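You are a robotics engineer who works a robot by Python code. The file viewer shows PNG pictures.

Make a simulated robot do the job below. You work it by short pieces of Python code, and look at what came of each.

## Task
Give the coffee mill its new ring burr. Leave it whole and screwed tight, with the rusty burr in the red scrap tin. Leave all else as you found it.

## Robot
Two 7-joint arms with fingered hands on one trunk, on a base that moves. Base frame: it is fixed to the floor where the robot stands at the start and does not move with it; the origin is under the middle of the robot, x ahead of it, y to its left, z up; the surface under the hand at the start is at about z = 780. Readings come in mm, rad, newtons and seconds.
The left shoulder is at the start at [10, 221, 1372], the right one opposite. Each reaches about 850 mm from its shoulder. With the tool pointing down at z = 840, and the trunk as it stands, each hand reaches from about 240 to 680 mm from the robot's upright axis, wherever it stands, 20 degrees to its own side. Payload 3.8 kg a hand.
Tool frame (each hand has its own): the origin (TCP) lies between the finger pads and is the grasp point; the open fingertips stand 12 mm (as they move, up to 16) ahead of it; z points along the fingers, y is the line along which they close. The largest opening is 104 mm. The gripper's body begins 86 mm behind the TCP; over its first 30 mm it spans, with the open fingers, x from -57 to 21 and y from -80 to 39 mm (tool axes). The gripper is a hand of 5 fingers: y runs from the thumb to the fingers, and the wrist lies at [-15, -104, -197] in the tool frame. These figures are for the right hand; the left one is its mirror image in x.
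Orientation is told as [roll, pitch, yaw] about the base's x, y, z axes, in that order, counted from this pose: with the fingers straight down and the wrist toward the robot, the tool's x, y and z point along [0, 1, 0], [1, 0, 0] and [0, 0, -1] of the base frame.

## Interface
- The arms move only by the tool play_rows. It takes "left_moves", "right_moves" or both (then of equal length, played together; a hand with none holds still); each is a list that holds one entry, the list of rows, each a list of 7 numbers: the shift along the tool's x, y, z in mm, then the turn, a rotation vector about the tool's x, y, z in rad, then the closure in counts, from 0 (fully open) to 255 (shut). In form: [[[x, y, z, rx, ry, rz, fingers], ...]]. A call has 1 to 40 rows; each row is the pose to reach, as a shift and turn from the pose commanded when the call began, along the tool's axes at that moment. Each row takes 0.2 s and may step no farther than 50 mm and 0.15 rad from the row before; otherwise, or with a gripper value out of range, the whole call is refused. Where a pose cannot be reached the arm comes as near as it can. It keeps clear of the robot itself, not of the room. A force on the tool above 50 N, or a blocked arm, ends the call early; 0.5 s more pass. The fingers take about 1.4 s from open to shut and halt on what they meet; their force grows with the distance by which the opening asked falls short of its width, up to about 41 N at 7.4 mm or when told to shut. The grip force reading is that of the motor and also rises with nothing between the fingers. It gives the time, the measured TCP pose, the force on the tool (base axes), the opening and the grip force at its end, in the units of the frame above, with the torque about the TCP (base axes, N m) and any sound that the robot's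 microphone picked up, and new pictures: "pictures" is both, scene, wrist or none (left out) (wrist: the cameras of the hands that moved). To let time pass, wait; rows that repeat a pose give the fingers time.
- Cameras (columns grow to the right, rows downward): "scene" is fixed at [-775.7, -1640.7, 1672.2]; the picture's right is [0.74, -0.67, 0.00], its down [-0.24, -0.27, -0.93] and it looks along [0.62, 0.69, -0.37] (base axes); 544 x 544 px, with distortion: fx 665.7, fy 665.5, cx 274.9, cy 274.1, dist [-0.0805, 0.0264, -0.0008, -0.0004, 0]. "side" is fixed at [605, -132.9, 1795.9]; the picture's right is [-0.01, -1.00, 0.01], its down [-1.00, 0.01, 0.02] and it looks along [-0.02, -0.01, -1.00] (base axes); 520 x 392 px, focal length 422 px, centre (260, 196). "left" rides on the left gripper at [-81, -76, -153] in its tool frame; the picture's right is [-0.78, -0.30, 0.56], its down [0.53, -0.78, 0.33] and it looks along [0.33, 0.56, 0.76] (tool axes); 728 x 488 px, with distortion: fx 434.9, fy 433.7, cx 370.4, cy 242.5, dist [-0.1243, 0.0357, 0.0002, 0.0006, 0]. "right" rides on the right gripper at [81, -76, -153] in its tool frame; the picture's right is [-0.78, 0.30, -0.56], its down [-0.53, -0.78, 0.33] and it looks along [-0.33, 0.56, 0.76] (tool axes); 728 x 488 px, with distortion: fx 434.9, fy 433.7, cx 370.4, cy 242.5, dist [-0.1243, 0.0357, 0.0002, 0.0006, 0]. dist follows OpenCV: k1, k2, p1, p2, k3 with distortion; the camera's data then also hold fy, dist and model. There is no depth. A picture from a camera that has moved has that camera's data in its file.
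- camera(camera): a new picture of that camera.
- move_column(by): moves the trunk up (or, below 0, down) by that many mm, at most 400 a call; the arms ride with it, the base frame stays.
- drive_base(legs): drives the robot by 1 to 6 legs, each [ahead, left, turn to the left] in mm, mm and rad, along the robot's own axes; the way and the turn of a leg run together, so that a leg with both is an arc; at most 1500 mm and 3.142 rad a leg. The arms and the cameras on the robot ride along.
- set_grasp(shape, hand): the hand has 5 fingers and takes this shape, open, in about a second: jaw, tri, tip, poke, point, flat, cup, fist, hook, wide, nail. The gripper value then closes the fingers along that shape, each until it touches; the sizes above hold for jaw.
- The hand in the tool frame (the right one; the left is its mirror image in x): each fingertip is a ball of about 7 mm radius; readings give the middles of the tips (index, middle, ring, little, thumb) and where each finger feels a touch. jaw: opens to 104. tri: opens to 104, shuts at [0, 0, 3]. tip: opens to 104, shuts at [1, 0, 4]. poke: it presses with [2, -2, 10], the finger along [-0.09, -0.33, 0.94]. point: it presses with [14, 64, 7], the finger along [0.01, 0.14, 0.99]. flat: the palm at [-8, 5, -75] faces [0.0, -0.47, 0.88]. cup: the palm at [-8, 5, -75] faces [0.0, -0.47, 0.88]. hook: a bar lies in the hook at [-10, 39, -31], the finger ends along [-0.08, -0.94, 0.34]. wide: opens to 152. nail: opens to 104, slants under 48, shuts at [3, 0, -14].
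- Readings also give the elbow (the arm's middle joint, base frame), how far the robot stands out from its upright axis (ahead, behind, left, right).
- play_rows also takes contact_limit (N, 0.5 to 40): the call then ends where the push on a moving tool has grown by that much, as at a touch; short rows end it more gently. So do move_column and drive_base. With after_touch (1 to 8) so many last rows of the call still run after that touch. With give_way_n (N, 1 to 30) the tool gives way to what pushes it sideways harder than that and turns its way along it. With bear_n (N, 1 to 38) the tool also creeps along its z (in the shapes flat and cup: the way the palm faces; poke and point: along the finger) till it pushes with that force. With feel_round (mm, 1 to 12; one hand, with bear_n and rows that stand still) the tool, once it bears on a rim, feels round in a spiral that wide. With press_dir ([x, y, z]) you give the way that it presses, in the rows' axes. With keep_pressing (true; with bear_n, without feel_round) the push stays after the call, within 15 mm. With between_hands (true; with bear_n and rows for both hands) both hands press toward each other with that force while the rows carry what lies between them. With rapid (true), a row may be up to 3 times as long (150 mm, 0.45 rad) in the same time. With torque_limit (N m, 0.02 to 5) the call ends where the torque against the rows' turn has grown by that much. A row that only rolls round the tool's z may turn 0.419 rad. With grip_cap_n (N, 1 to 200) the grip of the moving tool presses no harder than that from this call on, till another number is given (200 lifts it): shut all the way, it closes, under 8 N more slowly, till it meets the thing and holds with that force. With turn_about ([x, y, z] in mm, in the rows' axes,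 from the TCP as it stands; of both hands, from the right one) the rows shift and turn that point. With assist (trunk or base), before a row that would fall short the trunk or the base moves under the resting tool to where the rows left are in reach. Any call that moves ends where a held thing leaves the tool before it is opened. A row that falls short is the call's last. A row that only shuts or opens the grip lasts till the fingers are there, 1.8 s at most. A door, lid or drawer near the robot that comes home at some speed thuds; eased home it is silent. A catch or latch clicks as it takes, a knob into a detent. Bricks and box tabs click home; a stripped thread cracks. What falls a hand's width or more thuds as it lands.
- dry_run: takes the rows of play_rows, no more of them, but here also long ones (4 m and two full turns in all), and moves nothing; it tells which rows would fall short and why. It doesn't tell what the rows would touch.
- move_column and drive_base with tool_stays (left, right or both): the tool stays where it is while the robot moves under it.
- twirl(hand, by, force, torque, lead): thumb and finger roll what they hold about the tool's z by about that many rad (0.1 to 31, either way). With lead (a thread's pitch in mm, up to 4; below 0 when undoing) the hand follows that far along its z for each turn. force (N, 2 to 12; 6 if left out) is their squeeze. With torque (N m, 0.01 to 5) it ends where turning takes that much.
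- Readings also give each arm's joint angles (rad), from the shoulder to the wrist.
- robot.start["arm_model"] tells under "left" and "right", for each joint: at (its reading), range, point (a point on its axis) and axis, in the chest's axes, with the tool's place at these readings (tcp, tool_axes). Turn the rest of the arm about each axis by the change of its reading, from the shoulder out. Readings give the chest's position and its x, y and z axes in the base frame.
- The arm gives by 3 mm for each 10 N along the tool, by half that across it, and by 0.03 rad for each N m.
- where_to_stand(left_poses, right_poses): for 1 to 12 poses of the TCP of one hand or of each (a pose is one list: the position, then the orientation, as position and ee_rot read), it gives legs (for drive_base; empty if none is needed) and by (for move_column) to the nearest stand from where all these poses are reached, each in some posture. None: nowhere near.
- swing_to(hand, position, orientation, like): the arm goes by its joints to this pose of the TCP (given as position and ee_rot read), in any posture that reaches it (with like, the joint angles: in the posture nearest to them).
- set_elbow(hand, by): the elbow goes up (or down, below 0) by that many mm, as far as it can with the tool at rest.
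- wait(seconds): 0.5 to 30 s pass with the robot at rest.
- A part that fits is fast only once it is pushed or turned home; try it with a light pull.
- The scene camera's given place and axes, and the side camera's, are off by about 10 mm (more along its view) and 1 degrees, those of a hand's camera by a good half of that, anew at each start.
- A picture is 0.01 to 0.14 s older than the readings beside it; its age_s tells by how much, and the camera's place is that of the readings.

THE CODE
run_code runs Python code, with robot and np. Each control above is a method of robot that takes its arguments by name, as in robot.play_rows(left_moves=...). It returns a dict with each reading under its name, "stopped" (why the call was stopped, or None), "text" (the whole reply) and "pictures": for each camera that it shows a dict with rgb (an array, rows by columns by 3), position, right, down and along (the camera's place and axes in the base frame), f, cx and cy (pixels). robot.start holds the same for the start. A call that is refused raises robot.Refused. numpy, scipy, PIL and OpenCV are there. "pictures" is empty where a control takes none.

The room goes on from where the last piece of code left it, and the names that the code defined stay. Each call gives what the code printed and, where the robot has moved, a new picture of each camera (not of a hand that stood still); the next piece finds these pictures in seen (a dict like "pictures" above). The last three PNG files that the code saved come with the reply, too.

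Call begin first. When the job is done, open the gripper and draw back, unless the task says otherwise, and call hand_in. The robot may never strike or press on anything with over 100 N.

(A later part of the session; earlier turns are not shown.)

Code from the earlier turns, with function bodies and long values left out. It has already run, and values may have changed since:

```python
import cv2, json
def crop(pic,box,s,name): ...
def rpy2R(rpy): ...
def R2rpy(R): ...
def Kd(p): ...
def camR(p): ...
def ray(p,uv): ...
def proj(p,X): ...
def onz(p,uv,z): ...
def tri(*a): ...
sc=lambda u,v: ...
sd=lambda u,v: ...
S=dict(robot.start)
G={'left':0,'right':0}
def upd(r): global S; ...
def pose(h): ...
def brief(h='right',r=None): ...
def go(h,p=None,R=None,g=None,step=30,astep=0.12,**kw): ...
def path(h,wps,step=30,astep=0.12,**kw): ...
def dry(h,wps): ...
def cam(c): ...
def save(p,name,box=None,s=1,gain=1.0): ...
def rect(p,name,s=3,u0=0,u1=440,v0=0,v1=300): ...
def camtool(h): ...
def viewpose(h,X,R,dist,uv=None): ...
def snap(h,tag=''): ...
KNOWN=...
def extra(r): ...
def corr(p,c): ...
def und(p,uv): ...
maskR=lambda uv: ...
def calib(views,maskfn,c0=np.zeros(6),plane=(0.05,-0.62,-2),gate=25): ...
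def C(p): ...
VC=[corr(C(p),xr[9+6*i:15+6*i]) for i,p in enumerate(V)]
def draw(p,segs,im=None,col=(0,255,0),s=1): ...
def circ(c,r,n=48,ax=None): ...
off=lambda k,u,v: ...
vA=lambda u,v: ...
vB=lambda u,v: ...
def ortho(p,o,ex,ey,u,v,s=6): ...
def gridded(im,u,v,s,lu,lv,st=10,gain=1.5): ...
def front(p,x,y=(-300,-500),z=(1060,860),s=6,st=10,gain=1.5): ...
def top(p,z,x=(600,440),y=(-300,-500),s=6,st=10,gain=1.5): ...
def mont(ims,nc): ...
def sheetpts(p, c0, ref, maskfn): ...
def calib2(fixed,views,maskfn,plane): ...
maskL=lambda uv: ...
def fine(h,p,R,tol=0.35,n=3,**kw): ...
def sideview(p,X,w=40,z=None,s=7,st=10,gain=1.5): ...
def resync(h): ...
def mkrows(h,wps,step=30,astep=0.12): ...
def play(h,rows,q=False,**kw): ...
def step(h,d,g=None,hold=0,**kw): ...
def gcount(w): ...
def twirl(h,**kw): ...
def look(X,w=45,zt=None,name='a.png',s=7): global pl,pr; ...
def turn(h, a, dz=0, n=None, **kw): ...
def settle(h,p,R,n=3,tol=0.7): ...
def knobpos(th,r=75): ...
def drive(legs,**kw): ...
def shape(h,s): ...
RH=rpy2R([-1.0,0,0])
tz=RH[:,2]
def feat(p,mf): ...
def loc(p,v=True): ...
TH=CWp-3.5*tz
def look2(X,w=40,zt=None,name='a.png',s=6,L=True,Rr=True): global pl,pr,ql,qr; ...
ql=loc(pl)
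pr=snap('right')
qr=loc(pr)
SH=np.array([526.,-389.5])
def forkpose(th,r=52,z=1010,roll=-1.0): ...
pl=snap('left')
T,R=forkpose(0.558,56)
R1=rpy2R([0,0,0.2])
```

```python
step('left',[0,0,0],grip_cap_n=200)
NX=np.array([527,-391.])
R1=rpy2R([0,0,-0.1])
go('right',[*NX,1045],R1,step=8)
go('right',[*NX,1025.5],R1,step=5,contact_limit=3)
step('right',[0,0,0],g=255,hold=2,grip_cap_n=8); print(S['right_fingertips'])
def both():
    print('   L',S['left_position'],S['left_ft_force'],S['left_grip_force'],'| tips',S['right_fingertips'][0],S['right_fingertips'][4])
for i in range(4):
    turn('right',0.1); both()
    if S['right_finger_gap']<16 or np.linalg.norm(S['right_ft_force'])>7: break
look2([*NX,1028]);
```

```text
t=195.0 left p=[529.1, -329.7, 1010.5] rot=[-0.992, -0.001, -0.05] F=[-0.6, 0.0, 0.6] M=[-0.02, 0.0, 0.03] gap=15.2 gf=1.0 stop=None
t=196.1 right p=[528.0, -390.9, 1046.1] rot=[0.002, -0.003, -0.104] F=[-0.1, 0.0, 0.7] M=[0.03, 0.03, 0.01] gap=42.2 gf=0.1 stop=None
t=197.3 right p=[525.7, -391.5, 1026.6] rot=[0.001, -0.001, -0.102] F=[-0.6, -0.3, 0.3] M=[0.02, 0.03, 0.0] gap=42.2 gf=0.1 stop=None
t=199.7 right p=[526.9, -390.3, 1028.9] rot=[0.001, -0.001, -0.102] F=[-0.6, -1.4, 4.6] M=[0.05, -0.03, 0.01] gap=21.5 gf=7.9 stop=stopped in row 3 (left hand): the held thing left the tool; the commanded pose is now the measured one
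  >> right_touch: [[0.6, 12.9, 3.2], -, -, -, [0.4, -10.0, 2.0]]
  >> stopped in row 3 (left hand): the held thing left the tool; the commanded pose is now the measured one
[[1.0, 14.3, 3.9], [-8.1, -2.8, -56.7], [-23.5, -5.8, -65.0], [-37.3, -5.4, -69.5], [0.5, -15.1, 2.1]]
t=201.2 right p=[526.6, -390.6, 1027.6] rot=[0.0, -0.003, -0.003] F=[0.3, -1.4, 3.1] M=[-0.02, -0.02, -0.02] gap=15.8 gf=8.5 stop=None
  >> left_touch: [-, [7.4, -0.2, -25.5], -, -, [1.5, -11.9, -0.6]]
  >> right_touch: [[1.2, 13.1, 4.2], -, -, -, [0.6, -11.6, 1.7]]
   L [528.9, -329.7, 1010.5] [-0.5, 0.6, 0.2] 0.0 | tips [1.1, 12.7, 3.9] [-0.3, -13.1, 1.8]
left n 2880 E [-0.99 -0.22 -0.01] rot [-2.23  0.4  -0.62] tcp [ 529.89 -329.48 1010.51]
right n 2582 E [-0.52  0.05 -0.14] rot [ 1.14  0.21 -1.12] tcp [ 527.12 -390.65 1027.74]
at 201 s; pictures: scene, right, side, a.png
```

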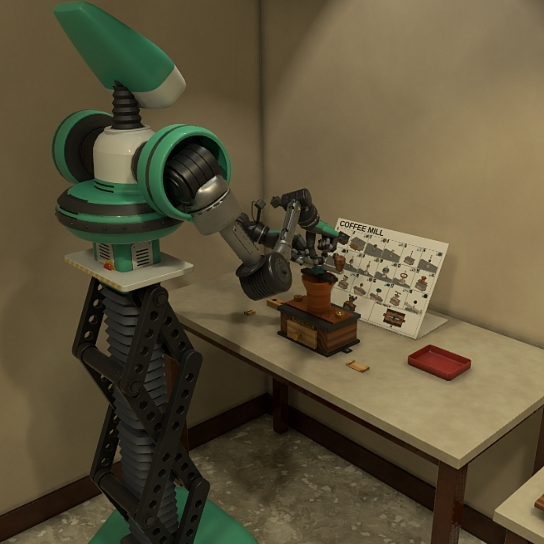

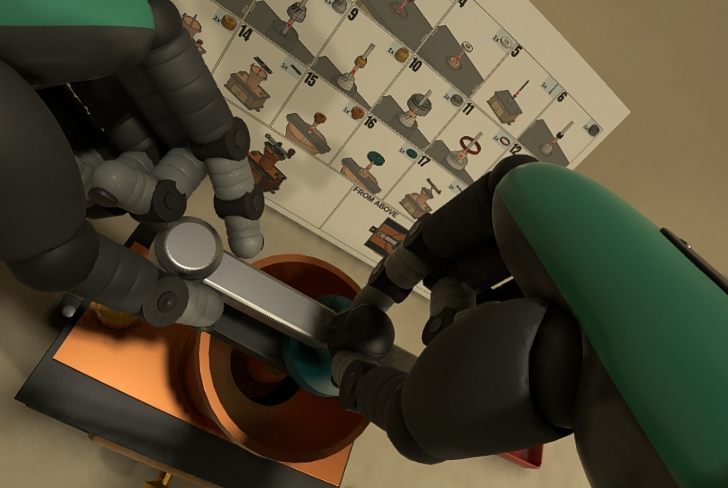

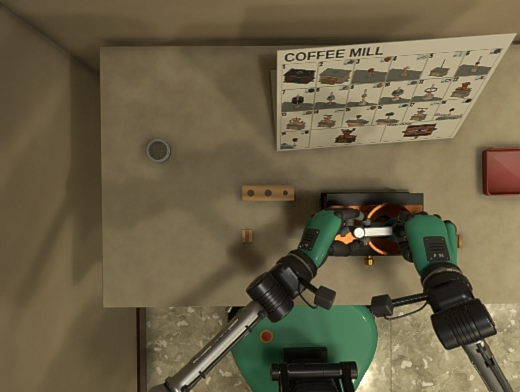

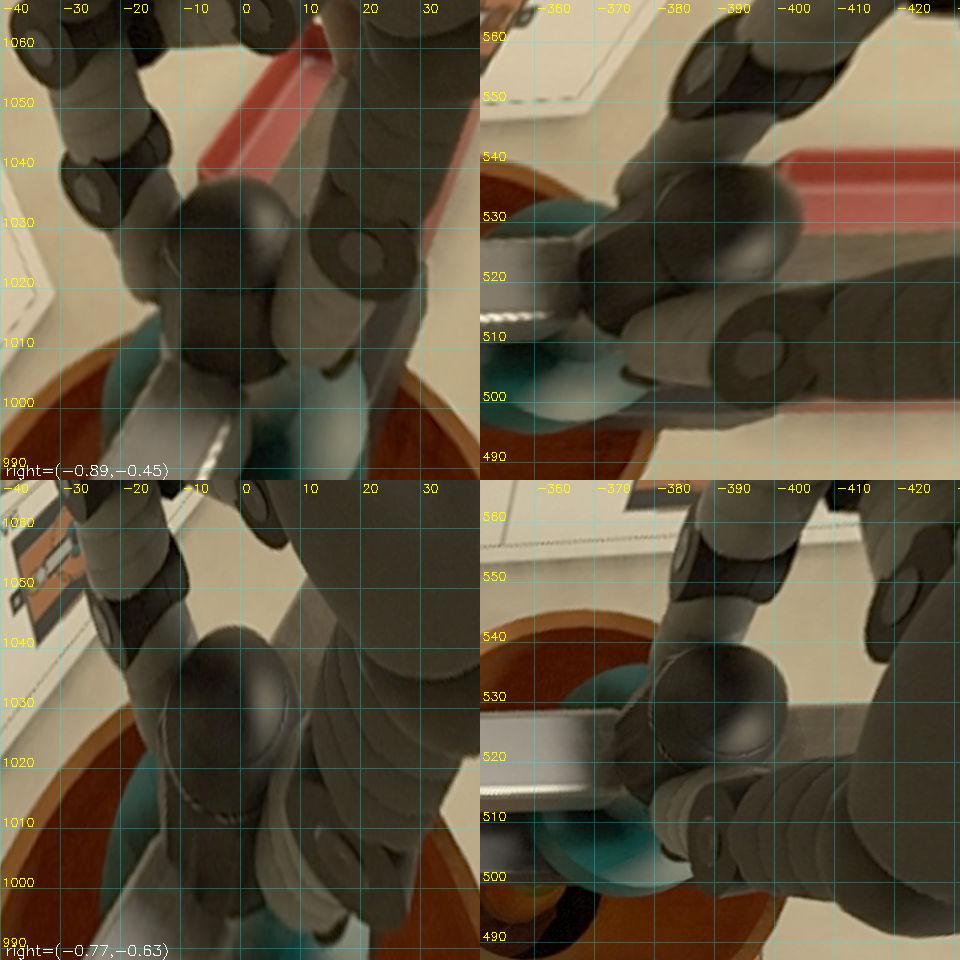

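```python
def tipsw(h,T=None,R=None):
    if T is None: T,R=pose(h)
    return [T+R@np.array(t) for t in S[h+'_fingertips']]
tp=tipsw('right',qr['wp'],qr['wR']); print(tp[0],tp[4])
ims=[]
for q,box in ((ql,(420,200,600,380)),(qr,(290,250,470,430))):
    im=draw(q,[circ(t,7,ax=camR(q)) for t in (tp[0],tp[4])],s=4)
    im=draw(q,[circ([528,-389.5,1028],12),circ([528,-389.5,1016],12)],im,(255,255,0),s=4)
    ims.append(im[box[1]*4:box[3]*4,box[0]*4:box[2]*4])
save(np.hstack(ims),'a.png',gain=1.8)
r=upd(robot.wait(seconds=1)); brief(); print(S['right_fingertips'],S['right_touch'] if 'right_touch' in r else None)
```

```text
[ 539.83 -389.6  1023.88] [ 514.02 -390.9  1025.9 ]
t=202.2 right p=[527.2, -389.5, 1026.8] rot=[0.0, -0.002, -0.003] F=[0.5, 0.4, 1.1] M=[0.0, 0.01, -0.01] gap=15.7 gf=7.7 stop=None
[[1.1, 12.7, 3.9], [-8.3, -2.0, -58.8], [-26.0, -3.8, -66.0], [-37.2, -5.5, -70.2], [-0.3, -13.1, 1.8]] [[1.6, 12.8, 4.3], None, None, None, [-0.2, -11.3, 1.8]]
at 202 s; pictures: scene, side, a.png
```

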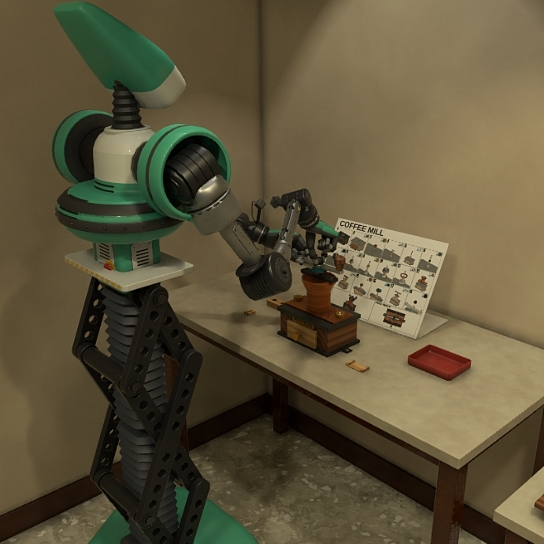

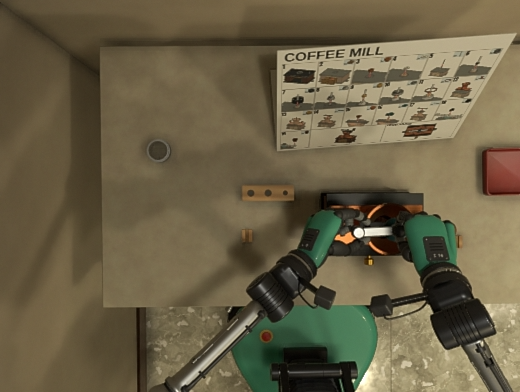

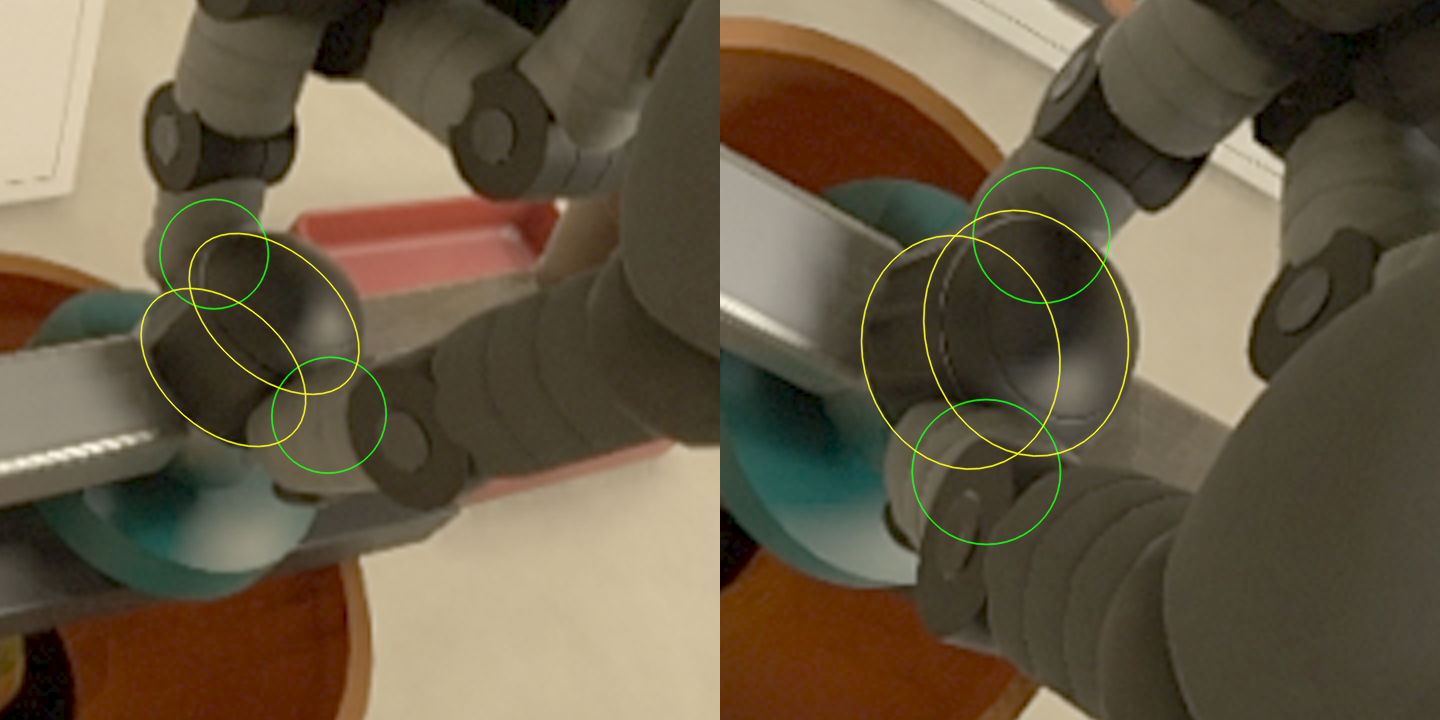

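```python
p_before=pr
for i in range(6):
    turn('right',0.1); both()
    if S['right_finger_gap']<12 or np.linalg.norm(S['right_ft_force'])>7: break
look2([*NX,1028]);
```

```text
t=202.9 right p=[527.5, -391.5, 1026.3] rot=[-0.002, -0.001, 0.096] F=[-0.1, 0.6, 1.3] M=[0.01, -0.02, -0.02] gap=16.0 gf=8.4 stop=None
  >> left_touch: [-, -, -, -, [0.0, -14.1, -2.4]]
  >> right_touch: [[1.1, 13.9, 4.0], -, -, -, [0.8, -10.7, 1.9]]
   L [528.7, -330.0, 1010.8] [-0.6, -0.2, -1.0] 0.1 | tips [1.0, 15.0, 4.7] [1.1, -13.1, 1.6]
t=203.6 right p=[527.9, -391.6, 1026.4] rot=[-0.002, -0.003, 0.196] F=[0.6, -0.8, 1.5] M=[0.05, -0.01, -0.04] gap=16.0 gf=7.8 stop=None
  >> left_touch: [-, [6.7, 0.4, -25.5], -, -, [0.4, -13.9, -1.9]]
  >> right_touch: [[0.7, 14.4, 4.1], -, -, -, [0.8, -10.8, 2.5]]
   L [528.8, -329.9, 1010.5] [-0.7, 0.3, -0.5] 0.1 | tips [0.1, 15.2, 3.7] [2.3, -13.9, 1.9]
t=204.3 right p=[528.5, -390.8, 1027.4] rot=[-0.003, -0.004, 0.298] F=[0.4, -1.1, 1.3] M=[-0.04, -0.01, -0.05] gap=15.9 gf=8.5 stop=None
  >> left_touch: [-, -, -, -, [0.4, -13.6, -0.8]]
  >> right_touch: [[1.3, 13.3, 4.3], -, -, -, [1.7, -9.9, 2.2]]
   L [528.9, -330.0, 1010.5] [-1.2, 1.5, 0.2] 0.1 | tips [0.1, 15.2, 3.7] [2.3, -13.9, 1.9]
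t=205.1 right p=[528.7, -393.3, 1028.9] rot=[-0.002, -0.011, 0.395] F=[4.6, -8.3, 6.4] M=[-0.01, -0.01, -0.03] gap=15.4 gf=7.9 stop=None
   L [528.8, -329.3, 1010.9] [-0.2, 5.2, 0.0] 0.0 | tips [1.0, 12.3, 2.9] [-2.3, -12.0, 1.7]
left n 2827 E [-1.38 -0.54 -0.98] rot [-0.96  1.45 -1.51] tcp [ 530.18 -328.76 1011.88]
right n 2217 E [ 0.47 -0.75 -0.02] rot [-0.22  2.5   0.09] tcp [ 528.23 -392.55 1028.92]
at 208 s; pictures: scene, right, side, a.png
```

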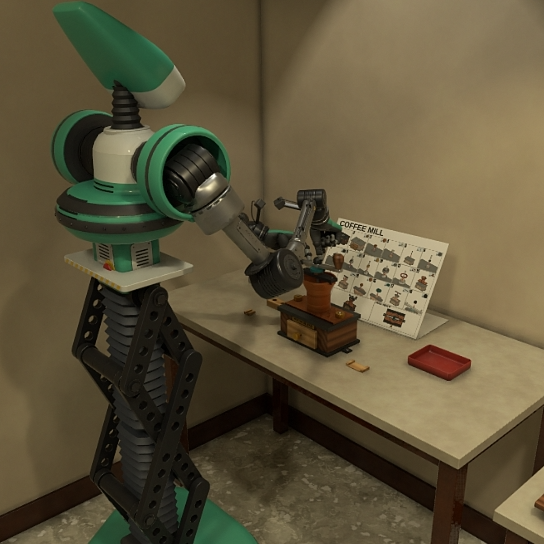

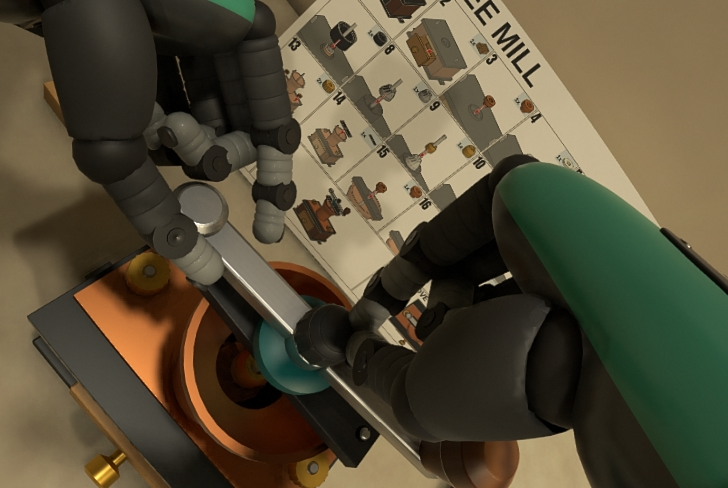

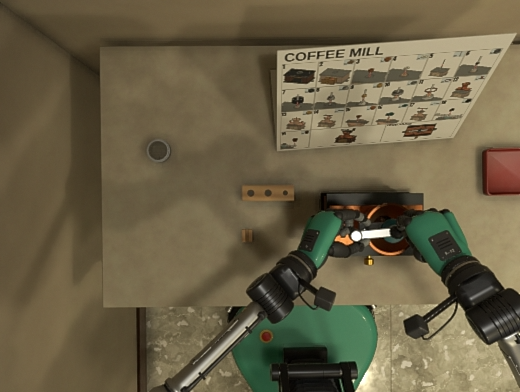

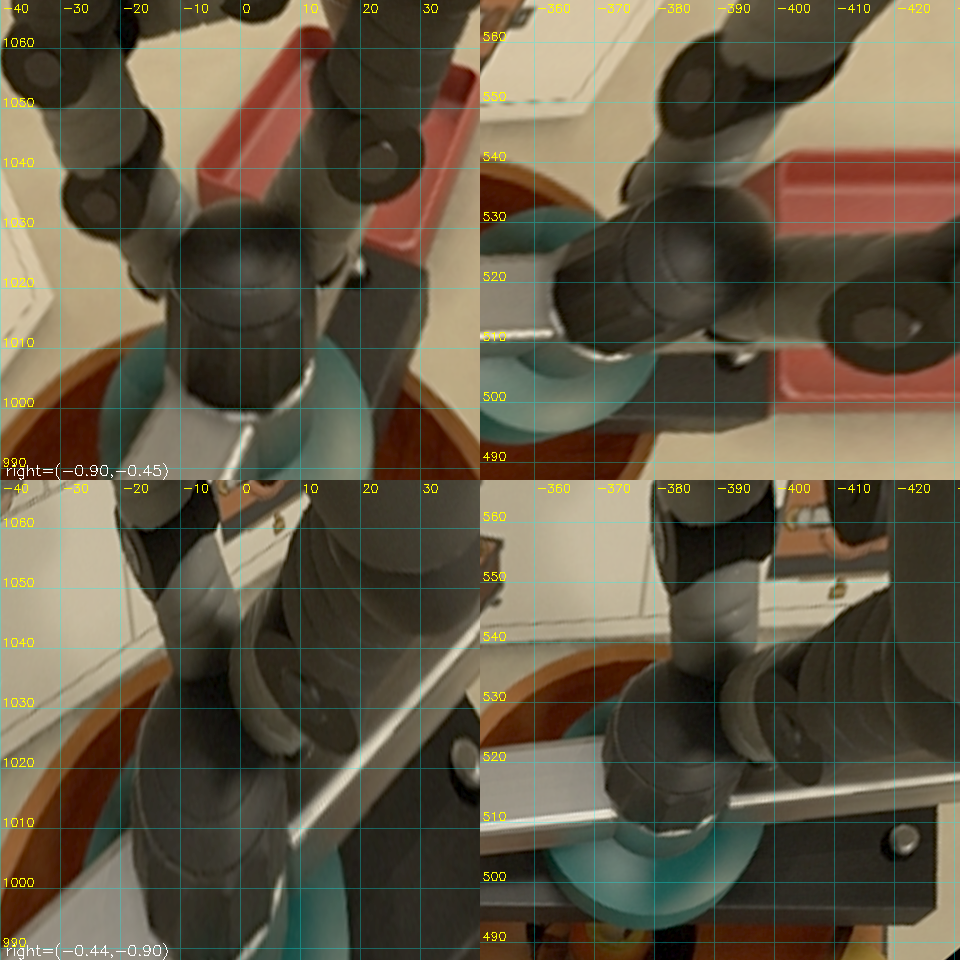

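```python
play('right',[[0,0,0,0,0,0,140]]*2)
play('right',[[0,0,-5,0,0,0,140],[0,0,-25,0,0,0,140],[0,0,-60,0,0,0,140],[0,0,-85,0,0,0,140]])
resync('right')
NR=np.array([526.8,-474.9]); NL=np.array([528.3,-304.2])
def tilt(h,c,z,yaw,roll,depth=3.5):
    R=rpy2R([roll if h=='right' else -roll,0,yaw]); return np.array([c[0],c[1],z])-depth*R[:,2],R
T,R=tilt('right',NR,883.5,0,0.9)
dry('right',[([500,-580,1110],),(T-90*R[:,2],R),(T,R),tilt('right',NR,883.5,-0.6,0.9),tilt('right',NR,883.5,0,0.9),tilt('right',NR,883.5,0.6,0.9)])
path('right',[([510,-580,1110],rpy2R([0.3,0,0])),([520,-590,990],R),(T-60*R[:,2],R)])
print(S['right_joint angles'],S['right_elbow'])
```

```text
t=212.2 right p=[530.4, -393.7, 1037.4] rot=[0.002, -0.004, 0.399] F=[0.1, 0.7, -0.9] M=[0.02, 0.02, 0.01] gap=46.6 gf=0.0 stop=None
  >> left_touch: [-, [11.1, 0.0, -23.4], -, -, [-0.2, -12.4, 1.9]]
t=213.5 right p=[525.1, -391.0, 1112.5] rot=[0.002, -0.004, 0.399] F=[-0.5, 0.1, -0.7] M=[-0.03, -0.02, 0.03] gap=46.6 gf=0.1 stop=None
  >> left_touch: [-, [10.7, 1.6, -23.9], -, -, [0.8, -11.5, 0.6]]
right hand would fall short: row 28, 29 (row 28: the arm is stretched; short by 2.0 mm and 0.14 rad; the last pose is in reach with the trunk moved by -150.0 mm; with assist the robot looks for a place from which the rows are in reach)
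right fingertips at the last pose, as now bent (base frame): [[553.0, -458.0, 883.0], [551.0, -514.0, 909.0], [558.0, -530.0, 900.0], [564.0, -541.0, 896.0], [503.0, -494.0, 884.0]]
t=217.2 right p=[530.1, -523.7, 922.4] rot=[0.897, -0.003, -0.004] F=[0.6, 0.3, 0.6] M=[0.0, -0.02, 0.04] gap=46.6 gf=0.0 stop=None
[0.283, 0.262, 0.162, 1.089, 1.26, -1.056, -0.325] [116.5, -598.7, 1111.9]
at 217 s; pictures: scene, right, side
```

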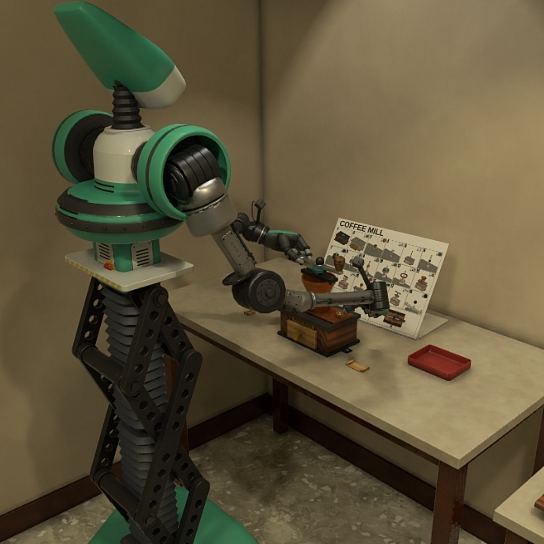

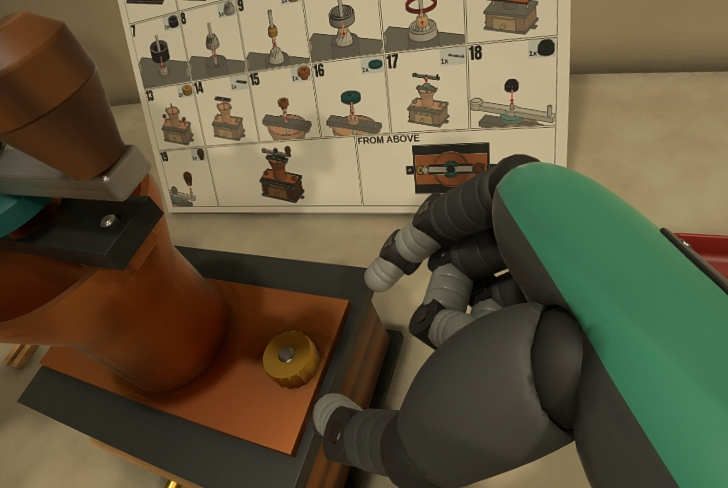

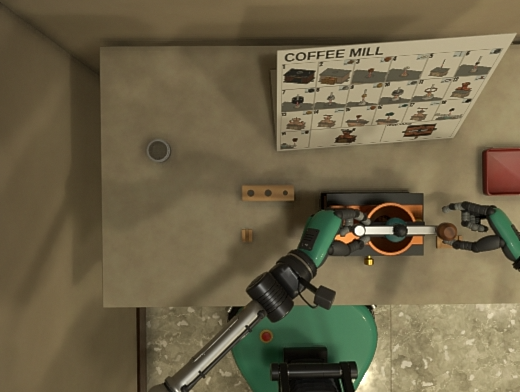

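```python
T,R=tilt('right',NR,885,-0.45,0.8)
go('right',T-40*R[:,2],R,g=gcount(40))
go('right',T-15*R[:,2],R,step=8,contact_limit=3)
go('right',T,R,step=5,contact_limit=3)
pr=snap('right'); qr=loc(pr); 
qB=VC[2]
save(np.hstack([sideview(qr,[*NR,885],35,s=7),top(qr,888,(NR[0]+35,NR[0]-35),(NR[1]+35,NR[1]-35),7),sideview(qB,[*NR,885],35,s=7)]),'a.png'); print(tipsw('right')[0],tipsw('right')[4])
```

```text
t=218.4 right p=[514.2, -503.0, 916.0] rot=[0.801, -0.008, -0.449] F=[0.4, -0.8, 1.2] M=[-0.03, 0.02, -0.01] gap=41.1 gf=0.0 stop=None
t=220.1 right p=[520.6, -487.7, 897.0] rot=[0.801, 0.004, -0.446] F=[0.3, 1.1, 0.1] M=[0.02, 0.01, -0.02] gap=40.9 gf=0.1 stop=None
t=221.7 right p=[526.4, -478.1, 890.1] rot=[0.803, 0.001, -0.447] F=[1.0, 0.8, 1.3] M=[-0.05, -0.03, 0.0] gap=40.7 gf=0.2 stop=stopped in row 4 (right hand): the force on the tool changed by as much as was asked; the commanded pose now lies on the row's line, as far along as the tool got
  >> right_touch: [[-5.3, 28.8, 11.4], -, -, -, -]
  >> stopped in row 4 (right hand): the force on the tool changed by as much as was asked; the commanded pose now lies on the row's line, as far along as the tool got
right n 744 E [0.07 0.93 1.23] rot [-0.22  1.78 -0.56] tcp [ 526.33 -479.03  888.87]
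[ 551.78 -487.38  886.58] [ 502.29 -465.    887.11]
at 222 s; pictures: scene, right, side, a.png
```

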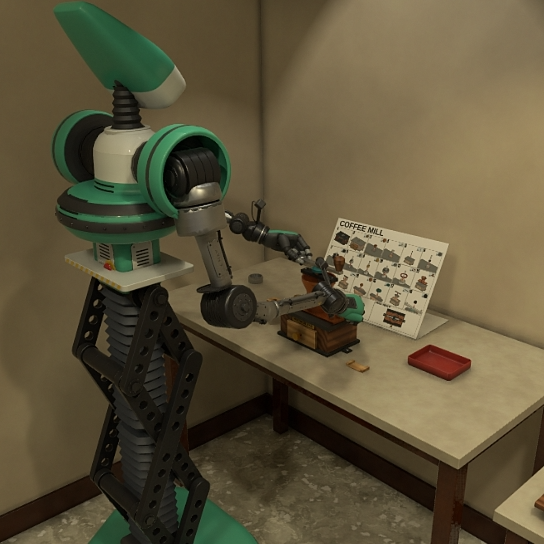

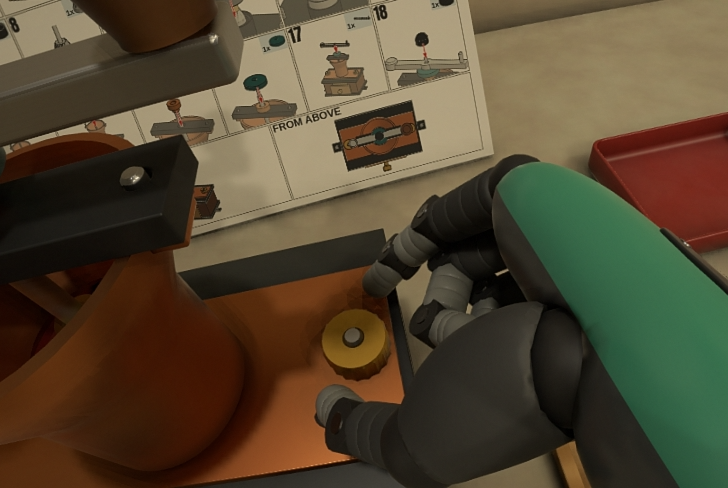

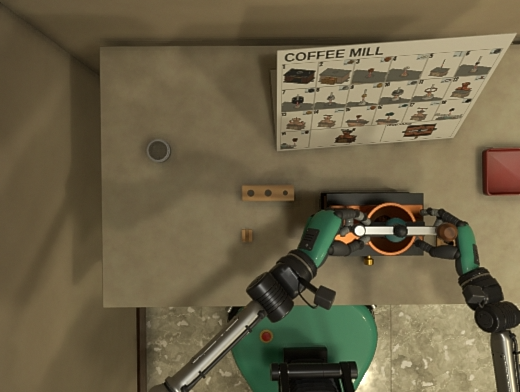

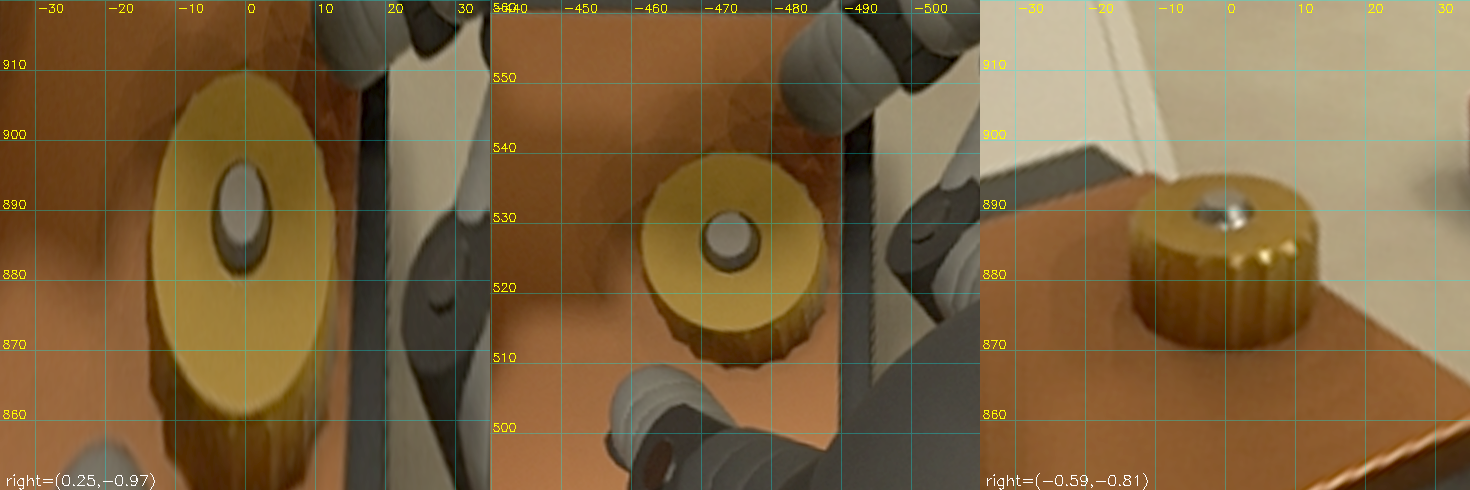

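```python
def axtorque(h,c):
    p=pose(h)[0]; F=np.array(S[h+'_ft_force']); M=np.array(S[h+'_moment']); r=(p[:2]-c[:2])/1000
    return M[2]+r[0]*F[1]-r[1]*F[0]
T,R=tilt('right',NR,886,-0.45,0.8,depth=2.5)
go('right',T,R)
step('right',[0,0,0],g=255,hold=2,grip_cap_n=8); print(S['right_fingertips'][0],S['right_fingertips'][4])
p_b=snap('right')
for y in [-0.35,-0.25,-0.15,-0.05,0.05]:
    T,R=tilt('right',NR,886,y,0.8,depth=2.5); play('right',mkrows('right',[(T,R)])*3)
    print('   tz %.3f'%axtorque('right',NR),S['right_mean force'],S['right_fingertips'][0],S['right_fingertips'][4])
    if S['right_finger_gap']<13 or np.linalg.norm(S['right_ft_force'])>9: break
pr=snap('right'); save(np.hstack([top(C(q),888,(NR[0]+35,NR[0]-35),(NR[1]+35,NR[1]-35),8) for q in (p_b,pr)]),'a.png')
```

```text
t=222.2 right p=[526.2, -479.2, 889.0] rot=[0.797, -0.001, -0.456] F=[1.4, -0.5, 5.6] M=[0.0, -0.03, 0.03] gap=40.9 gf=0.1 stop=None
  >> right_touch: [[-5.3, 29.0, 11.6], -, -, -, [-5.3, -30.1, 11.3]]
t=223.3 right p=[526.2, -479.3, 888.6] rot=[0.797, -0.001, -0.458] F=[-3.0, -4.4, 8.1] M=[0.0, 0.01, -0.05] gap=20.7 gf=3.1 stop=None
  >> right_touch: [[-4.1, 17.5, 11.4], -, -, -, [-3.9, -20.8, 11.6]]
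[1.4, 16.6, 3.5] [1.0, -21.2, 4.0]
t=224.4 right p=[522.0, -491.1, 889.4] rot=[0.795, -0.003, -0.365] F=[-1.4, -10.7, 1.0] M=[0.5, 0.05, 0.44] gap=16.1 gf=7.1 stop=None
  >> right_touch: [[2.8, 7.6, 9.6], -, -, -, [2.2, -12.2, 9.2]]
   tz 0.469 [-5.82, -13.97, 8.18] [1.9, 6.6, 2.3] [-1.6, -10.4, 1.2]
at 225 s; pictures: scene, right, side, a.png
```

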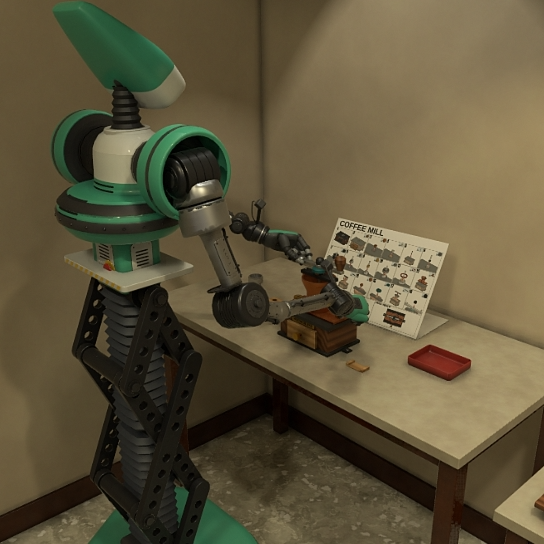

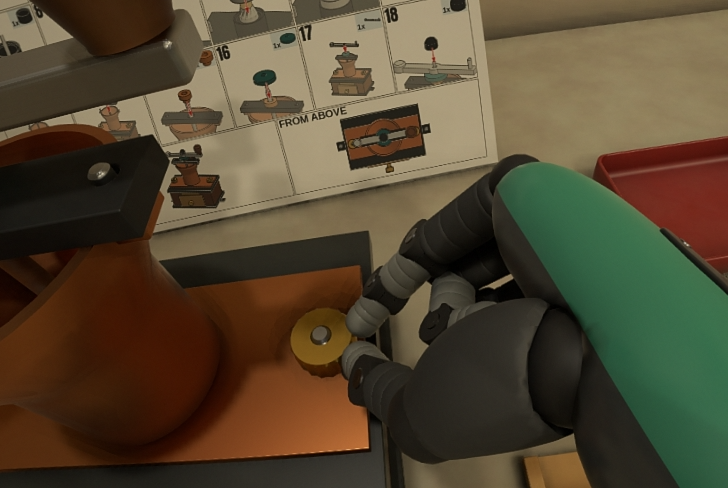

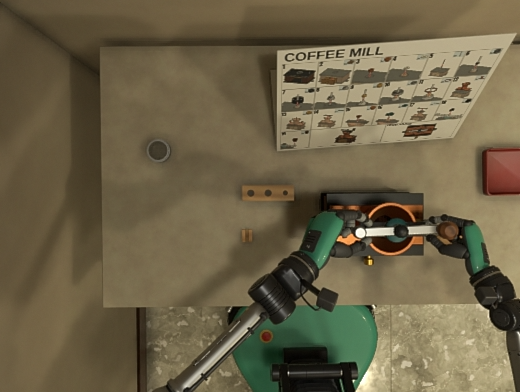

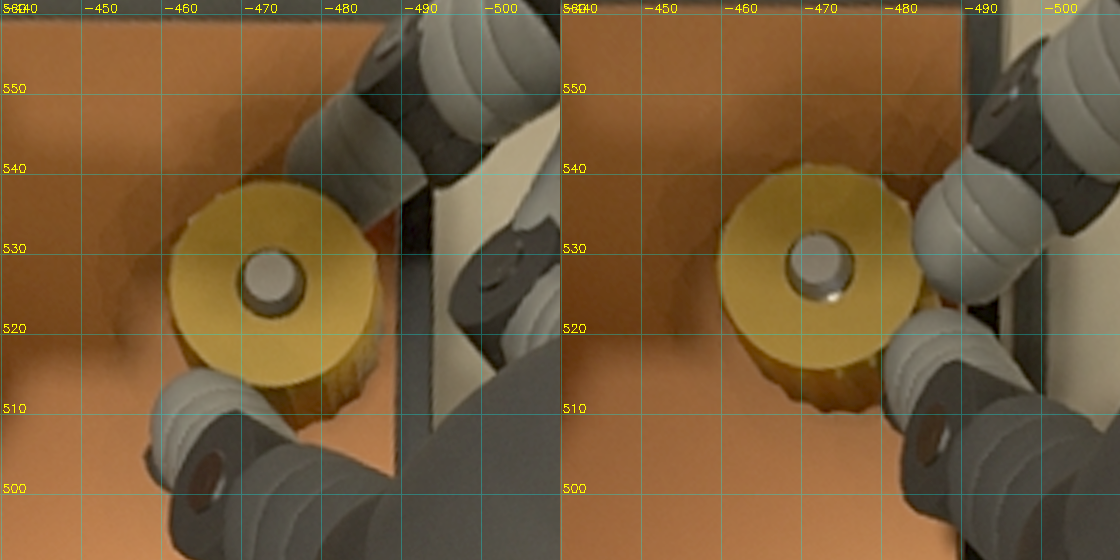

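```python
play('right',[[0,0,0,0,0,0,gcount(40)]]*2)
play('right',[[0,0,-10,0,0,0,G['right']],[0,0,-20,0,0,0,G['right']]]); resync('right')
T,R=tilt('right',NR,888,0,0.8)
go('right',T-20*R[:,2],R); go('right',T-19*R[:,2],R)
go('right',T,R,step=5,contact_limit=3)
def hold(h,n=4,**kw):
    r=play(h,[[0,0,0,0,0,0,G[h]]]*n,q=True,**kw); return r
def mv(h,d,n=4,g=None,**kw):
    r=step(h,d,g=g,hold=n-1,q=True,**kw); print('  d',np.array(d),'p',S[h+'_position'],'Fm',r.get(h+'_mean force'),'M',S[h+'_moment'],'gap',S[h+'_finger_gap'],S[h+'_grip_force'],r['stopped'] or ''); return r
def extra(r):
    for l in r['text'].split('\n'):
        if l and not l.startswith(KNOWN): print('  >>',l)
for d in [[5,0,0],[2,0,0],[2,0,0],[1,0,0],[1,0,0]]:
    r=mv('right',d); print(r.get('right_touch'))
    if S['right_mean force'][0]<-4: break
```

```text
t=226.9 right p=[526.7, -489.6, 890.8] rot=[0.795, -0.003, -0.365] F=[0.4, -0.1, -0.3] M=[-0.02, 0.0, 0.01] gap=38.3 gf=0.1 stop=None
t=227.8 right p=[519.9, -502.5, 903.2] rot=[0.795, -0.003, -0.365] F=[0.2, -0.5, 0.4] M=[0.0, -0.01, 0.03] gap=38.3 gf=0.0 stop=None
t=229.2 right p=[527.9, -491.7, 906.6] rot=[0.797, 0.0, 0.002] F=[0.5, 0.1, -0.2] M=[-0.01, 0.04, 0.01] gap=38.4 gf=0.1 stop=None
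t=229.6 right p=[527.5, -491.5, 905.4] rot=[0.797, 0.0, 0.002] F=[-0.2, -0.2, 0.3] M=[0.03, 0.02, 0.01] gap=38.3 gf=0.1 stop=None
t=230.8 right p=[527.5, -477.1, 891.7] rot=[0.797, 0.0, 0.0] F=[0.1, -1.0, 0.1] M=[-0.02, 0.01, -0.01] gap=38.5 gf=0.0 stop=None
  >> right_touch: [-, -, -, -, [-5.9, -29.7, 11.7]]
  d [5 0 0] p [533.1, -478.2, 890.0] Fm [0.1, 0.03, 0.3] M [-0.02, 0.03, 0.01] gap 39.7 0.0 
None
  d [2 0 0] p [534.3, -477.4, 890.7] Fm [-0.03, 0.37, 0.18] M [0.0, 0.03, -0.01] gap 39.6 0.1 
None
  d [2 0 0] p [535.3, -476.8, 888.8] Fm [-0.8, 0.27, -0.17] M [0.0, -0.01, 0.0] gap 42.1 0.1 
[None, None, None, None, [0.2, -21.6, 2.5]]
  d [1 0 0] p [537.1, -478.2, 891.3] Fm [-2.02, 0.17, -0.28] M [0.02, 0.02, -0.02] gap 41.0 0.1 
[None, None, None, None, [0.1, -22.1, 3.6]]
  d [1 0 0] p [537.8, -477.2, 891.2] Fm [-1.6, 0.13, 0.27] M [0.02, 0.01, 0.0] gap 40.4 0.2 
[None, None, None, None, [-0.5, -24.2, 3.6]]
at 236 s; pictures: scene, right, side
```

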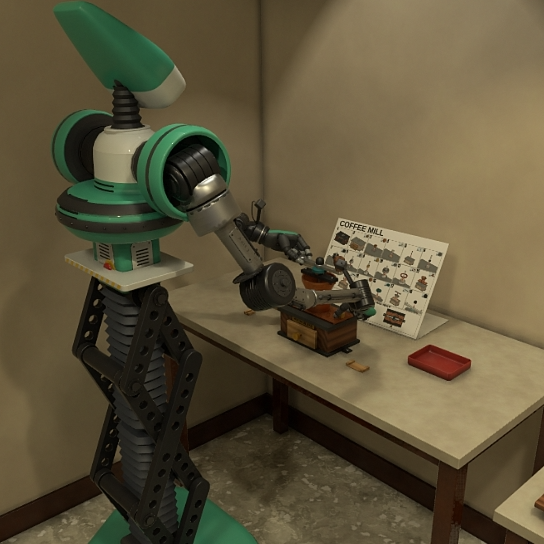

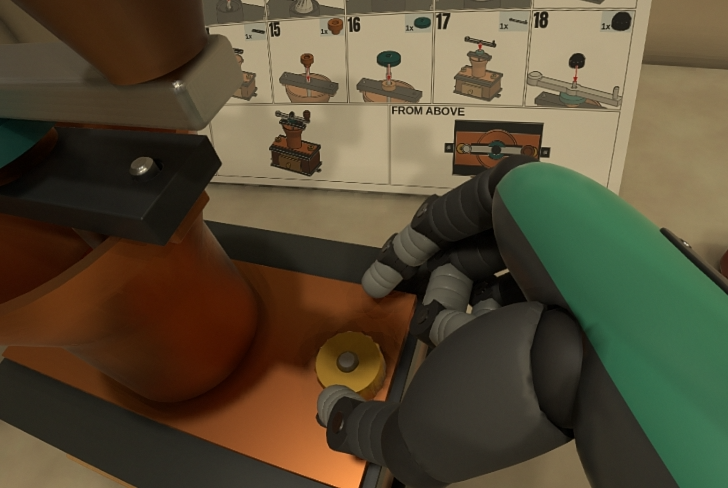

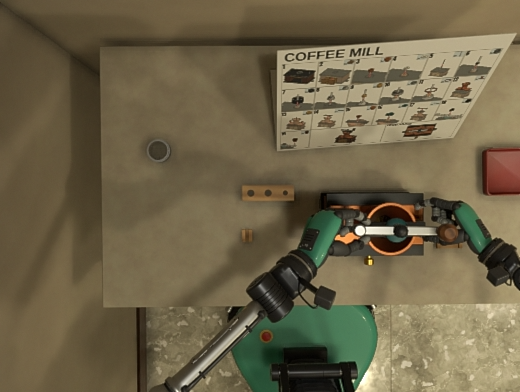

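```python
for d in [[2,0,0],[2,0,0],[2,0,0]]:
    r=mv('right',d); print(r.get('right_touch'),S['right_fingertips'][4])
    if S['right_mean force'][0]<-4: break
for d in [[0,1.5,0]]*3+[[0,-1.5,0]]*6+[[0,1.5,0]]*3:
    r=mv('right',d); print(r.get('right_touch'),S['right_fingertips'][4])
```

```text
d [2 0 0] p [539.4, -478.8, 889.4] Fm [-2.47, 0.22, 0.13] M [-0.02, 0.03, 0.01] gap 40.7 0.0 
[None, None, None, None, [-0.2, -25.5, 3.1]] [-0.9, -28.9, 3.1]
  d [2 0 0] p [541.1, -478.4, 889.7] Fm [-4.03, -0.32, 0.57] M [0.03, 0.07, 0.0] gap 41.5 0.1 
[None, None, None, None, [-1.2, -28.7, 4.0]] [0.7, -29.1, 3.2]
  d [0.  1.5 0. ] p [541.2, -476.3, 890.6] Fm [-5.84, -1.3, 1.43] M [0.01, 0.02, 0.04] gap 40.3 0.1 
[None, None, None, None, [-0.7, -26.6, 4.1]] [0.5, -29.2, 3.2]
  d [0.  1.5 0. ] p [540.7, -476.2, 890.1] Fm [-6.41, -0.5, 0.5] M [-0.01, 0.04, 0.02] gap 41.2 0.1 
[None, None, None, None, [-0.7, -27.2, 3.5]] [0.5, -29.2, 3.2]
  d [0.  1.5 0. ] p [540.4, -473.7, 889.9] Fm [-7.19, -1.43, 1.22] M [0.0, 0.06, 0.09] gap 40.6 0.0 
[None, None, None, None, [0.1, -27.2, 4.4]] [0.1, -28.8, 2.9]
  d [ 0.  -1.5  0. ] p [538.2, -475.1, 890.6] Fm [-6.48, -0.31, 0.16] M [0.02, 0.06, 0.03] gap 38.9 0.1 
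[None, None, None, None, [1.0, -26.2, 2.9]] [1.1, -27.7, 2.8]
  d [ 0.  -1.5  0. ] p [538.2, -475.5, 890.7] Fm [-6.9, 1.11, 1.04] M [0.01, 0.06, -0.01] gap 39.0 0.1 
[None, None, None, None, [0.3, -25.7, 3.3]] [1.1, -27.7, 2.8]
  d [ 0.  -1.5  0. ] p [540.4, -478.5, 889.9] Fm [-5.68, 0.24, 0.62] M [-0.02, 0.05, 0.01] gap 41.4 0.1 
[None, None, None, None, [-1.0, -28.2, 3.7]] [-1.4, -30.6, 2.8]
  d [ 0.  -1.5  0. ] p [541.0, -478.7, 890.1] Fm [-5.79, -0.45, 0.8] M [0.04, 0.02, 0.03] gap 39.4 0.1 
[None, None, None, None, [-0.4, -26.0, 3.0]] [0.2, -28.7, 3.3]
  d [ 0.  -1.5  0. ] p [539.4, -480.6, 889.9] Fm [-6.4, -0.08, 0.32] M [0.0, 0.04, 0.01] gap 40.5 0.0 
[None, None, None, None, [0.1, -26.1, 3.7]] [-0.6, -27.6, 1.9]
  d [ 0.  -1.5  0. ] p [540.2, -481.5, 889.9] Fm [-5.56, -0.2, -0.1] M [-0.02, 0.05, 0.02] gap 40.3 0.0 
[None, None, None, None, [1.1, -25.4, 4.0]] [-0.6, -27.6, 1.9]
  d [0.  1.5 0. ] p [540.5, -481.0, 890.1] Fm [-6.18, -1.71, 0.59] M [0.02, 0.03, 0.05] gap 40.1 0.0 
[None, None, None, None, [-0.1, -25.8, 5.6]] [-0.6, -27.6, 1.9]
  d [0.  1.5 0. ] p [540.9, -480.5, 889.8] Fm [-5.54, -2.29, 0.63] M [-0.03, 0.02, 0.05] gap 41.1 0.0 
[None, None, None, None, [0.3, -26.8, 3.4]] [-1.5, -28.0, 2.7]
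  d [0.  1.5 0. ] p [541.2, -480.1, 889.8] Fm [-5.61, -3.23, 0.46] M [0.01, 0.02, 0.09] gap 40.9 0.1 
[None, None, None, None, [0.2, -25.6, 4.4]] [-1.5, -28.0, 2.7]
at 250 s; pictures: scene, side
```

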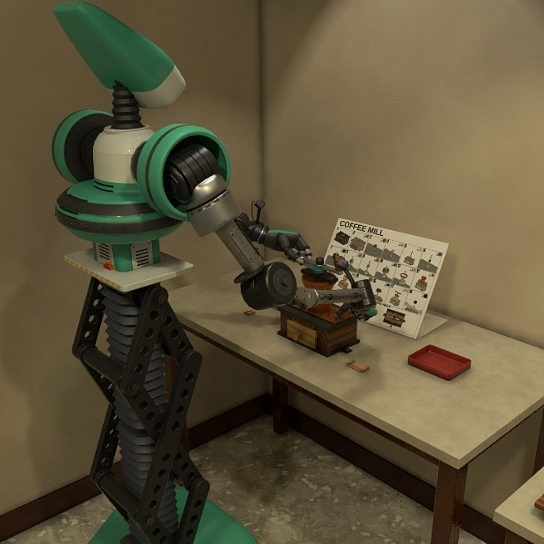

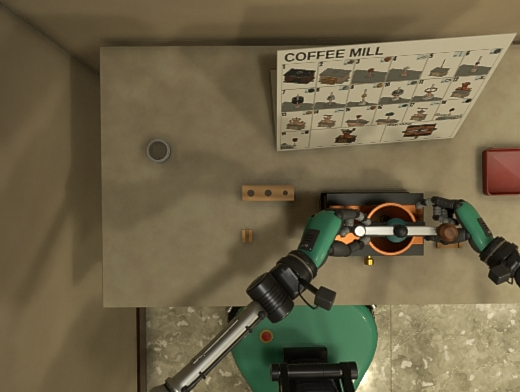

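```python
def fitcircle_col(q,c,z,r,colfn,w=18,s=8):
    im=ortho(q,[c[0],c[1],z],[0,-1,0],[-1,0,0],(-w,w),(-w,w),s); return im
def polar(q,c,z,r0,r1,s=10):
    A,Rr=np.meshgrid(np.radians(np.arange(0,360,0.3)),np.arange(r0,r1,1/s))
    X=np.stack([c[0]+Rr*np.cos(A),c[1]+Rr*np.sin(A),0*A+z],-1)
    uv=proj(q,X.reshape(-1,3)).reshape(*A.shape,2).astype(np.float32)
    im=cv2.remap(q['rgb'],uv[...,0],uv[...,1],cv2.INTER_CUBIC)
    for a in range(0,360,30): cv2.line(im,(int(a/0.3),0),(int(a/0.3),12),(0,255,255),1)
    return im
qs=[loc(snap('right'),False)]
for d in [[0,2,0]]*3:
    mv('right',d); qs.append(loc(snap('right'),False))
save(np.vstack([polar(q,NR,889,8,19) for q in [loc(p_b,False)]+qs]),'a.png',gain=1.6)
save(np.hstack([top(q,889,(NR[0]+20,NR[0]-20),(NR[1]+20,NR[1]-20),9,st=100) for q in qs]),'b.png')
```

```text
d [0 2 0] p [540.3, -477.7, 890.5] Fm [-5.86, -2.68, -0.23] M [-0.06, 0.04, 0.03] gap 40.6 0.2 
  d [0 2 0] p [538.6, -474.9, 889.8] Fm [-6.29, -1.59, -0.24] M [0.0, 0.01, 0.06] gap 39.7 0.0 
  d [0 2 0] p [540.5, -471.7, 889.3] Fm [-6.45, -0.64, 0.07] M [0.01, 0.0, 0.04] gap 40.7 0.0
at 254 s; pictures: scene, right, side, a.png, b.png
```

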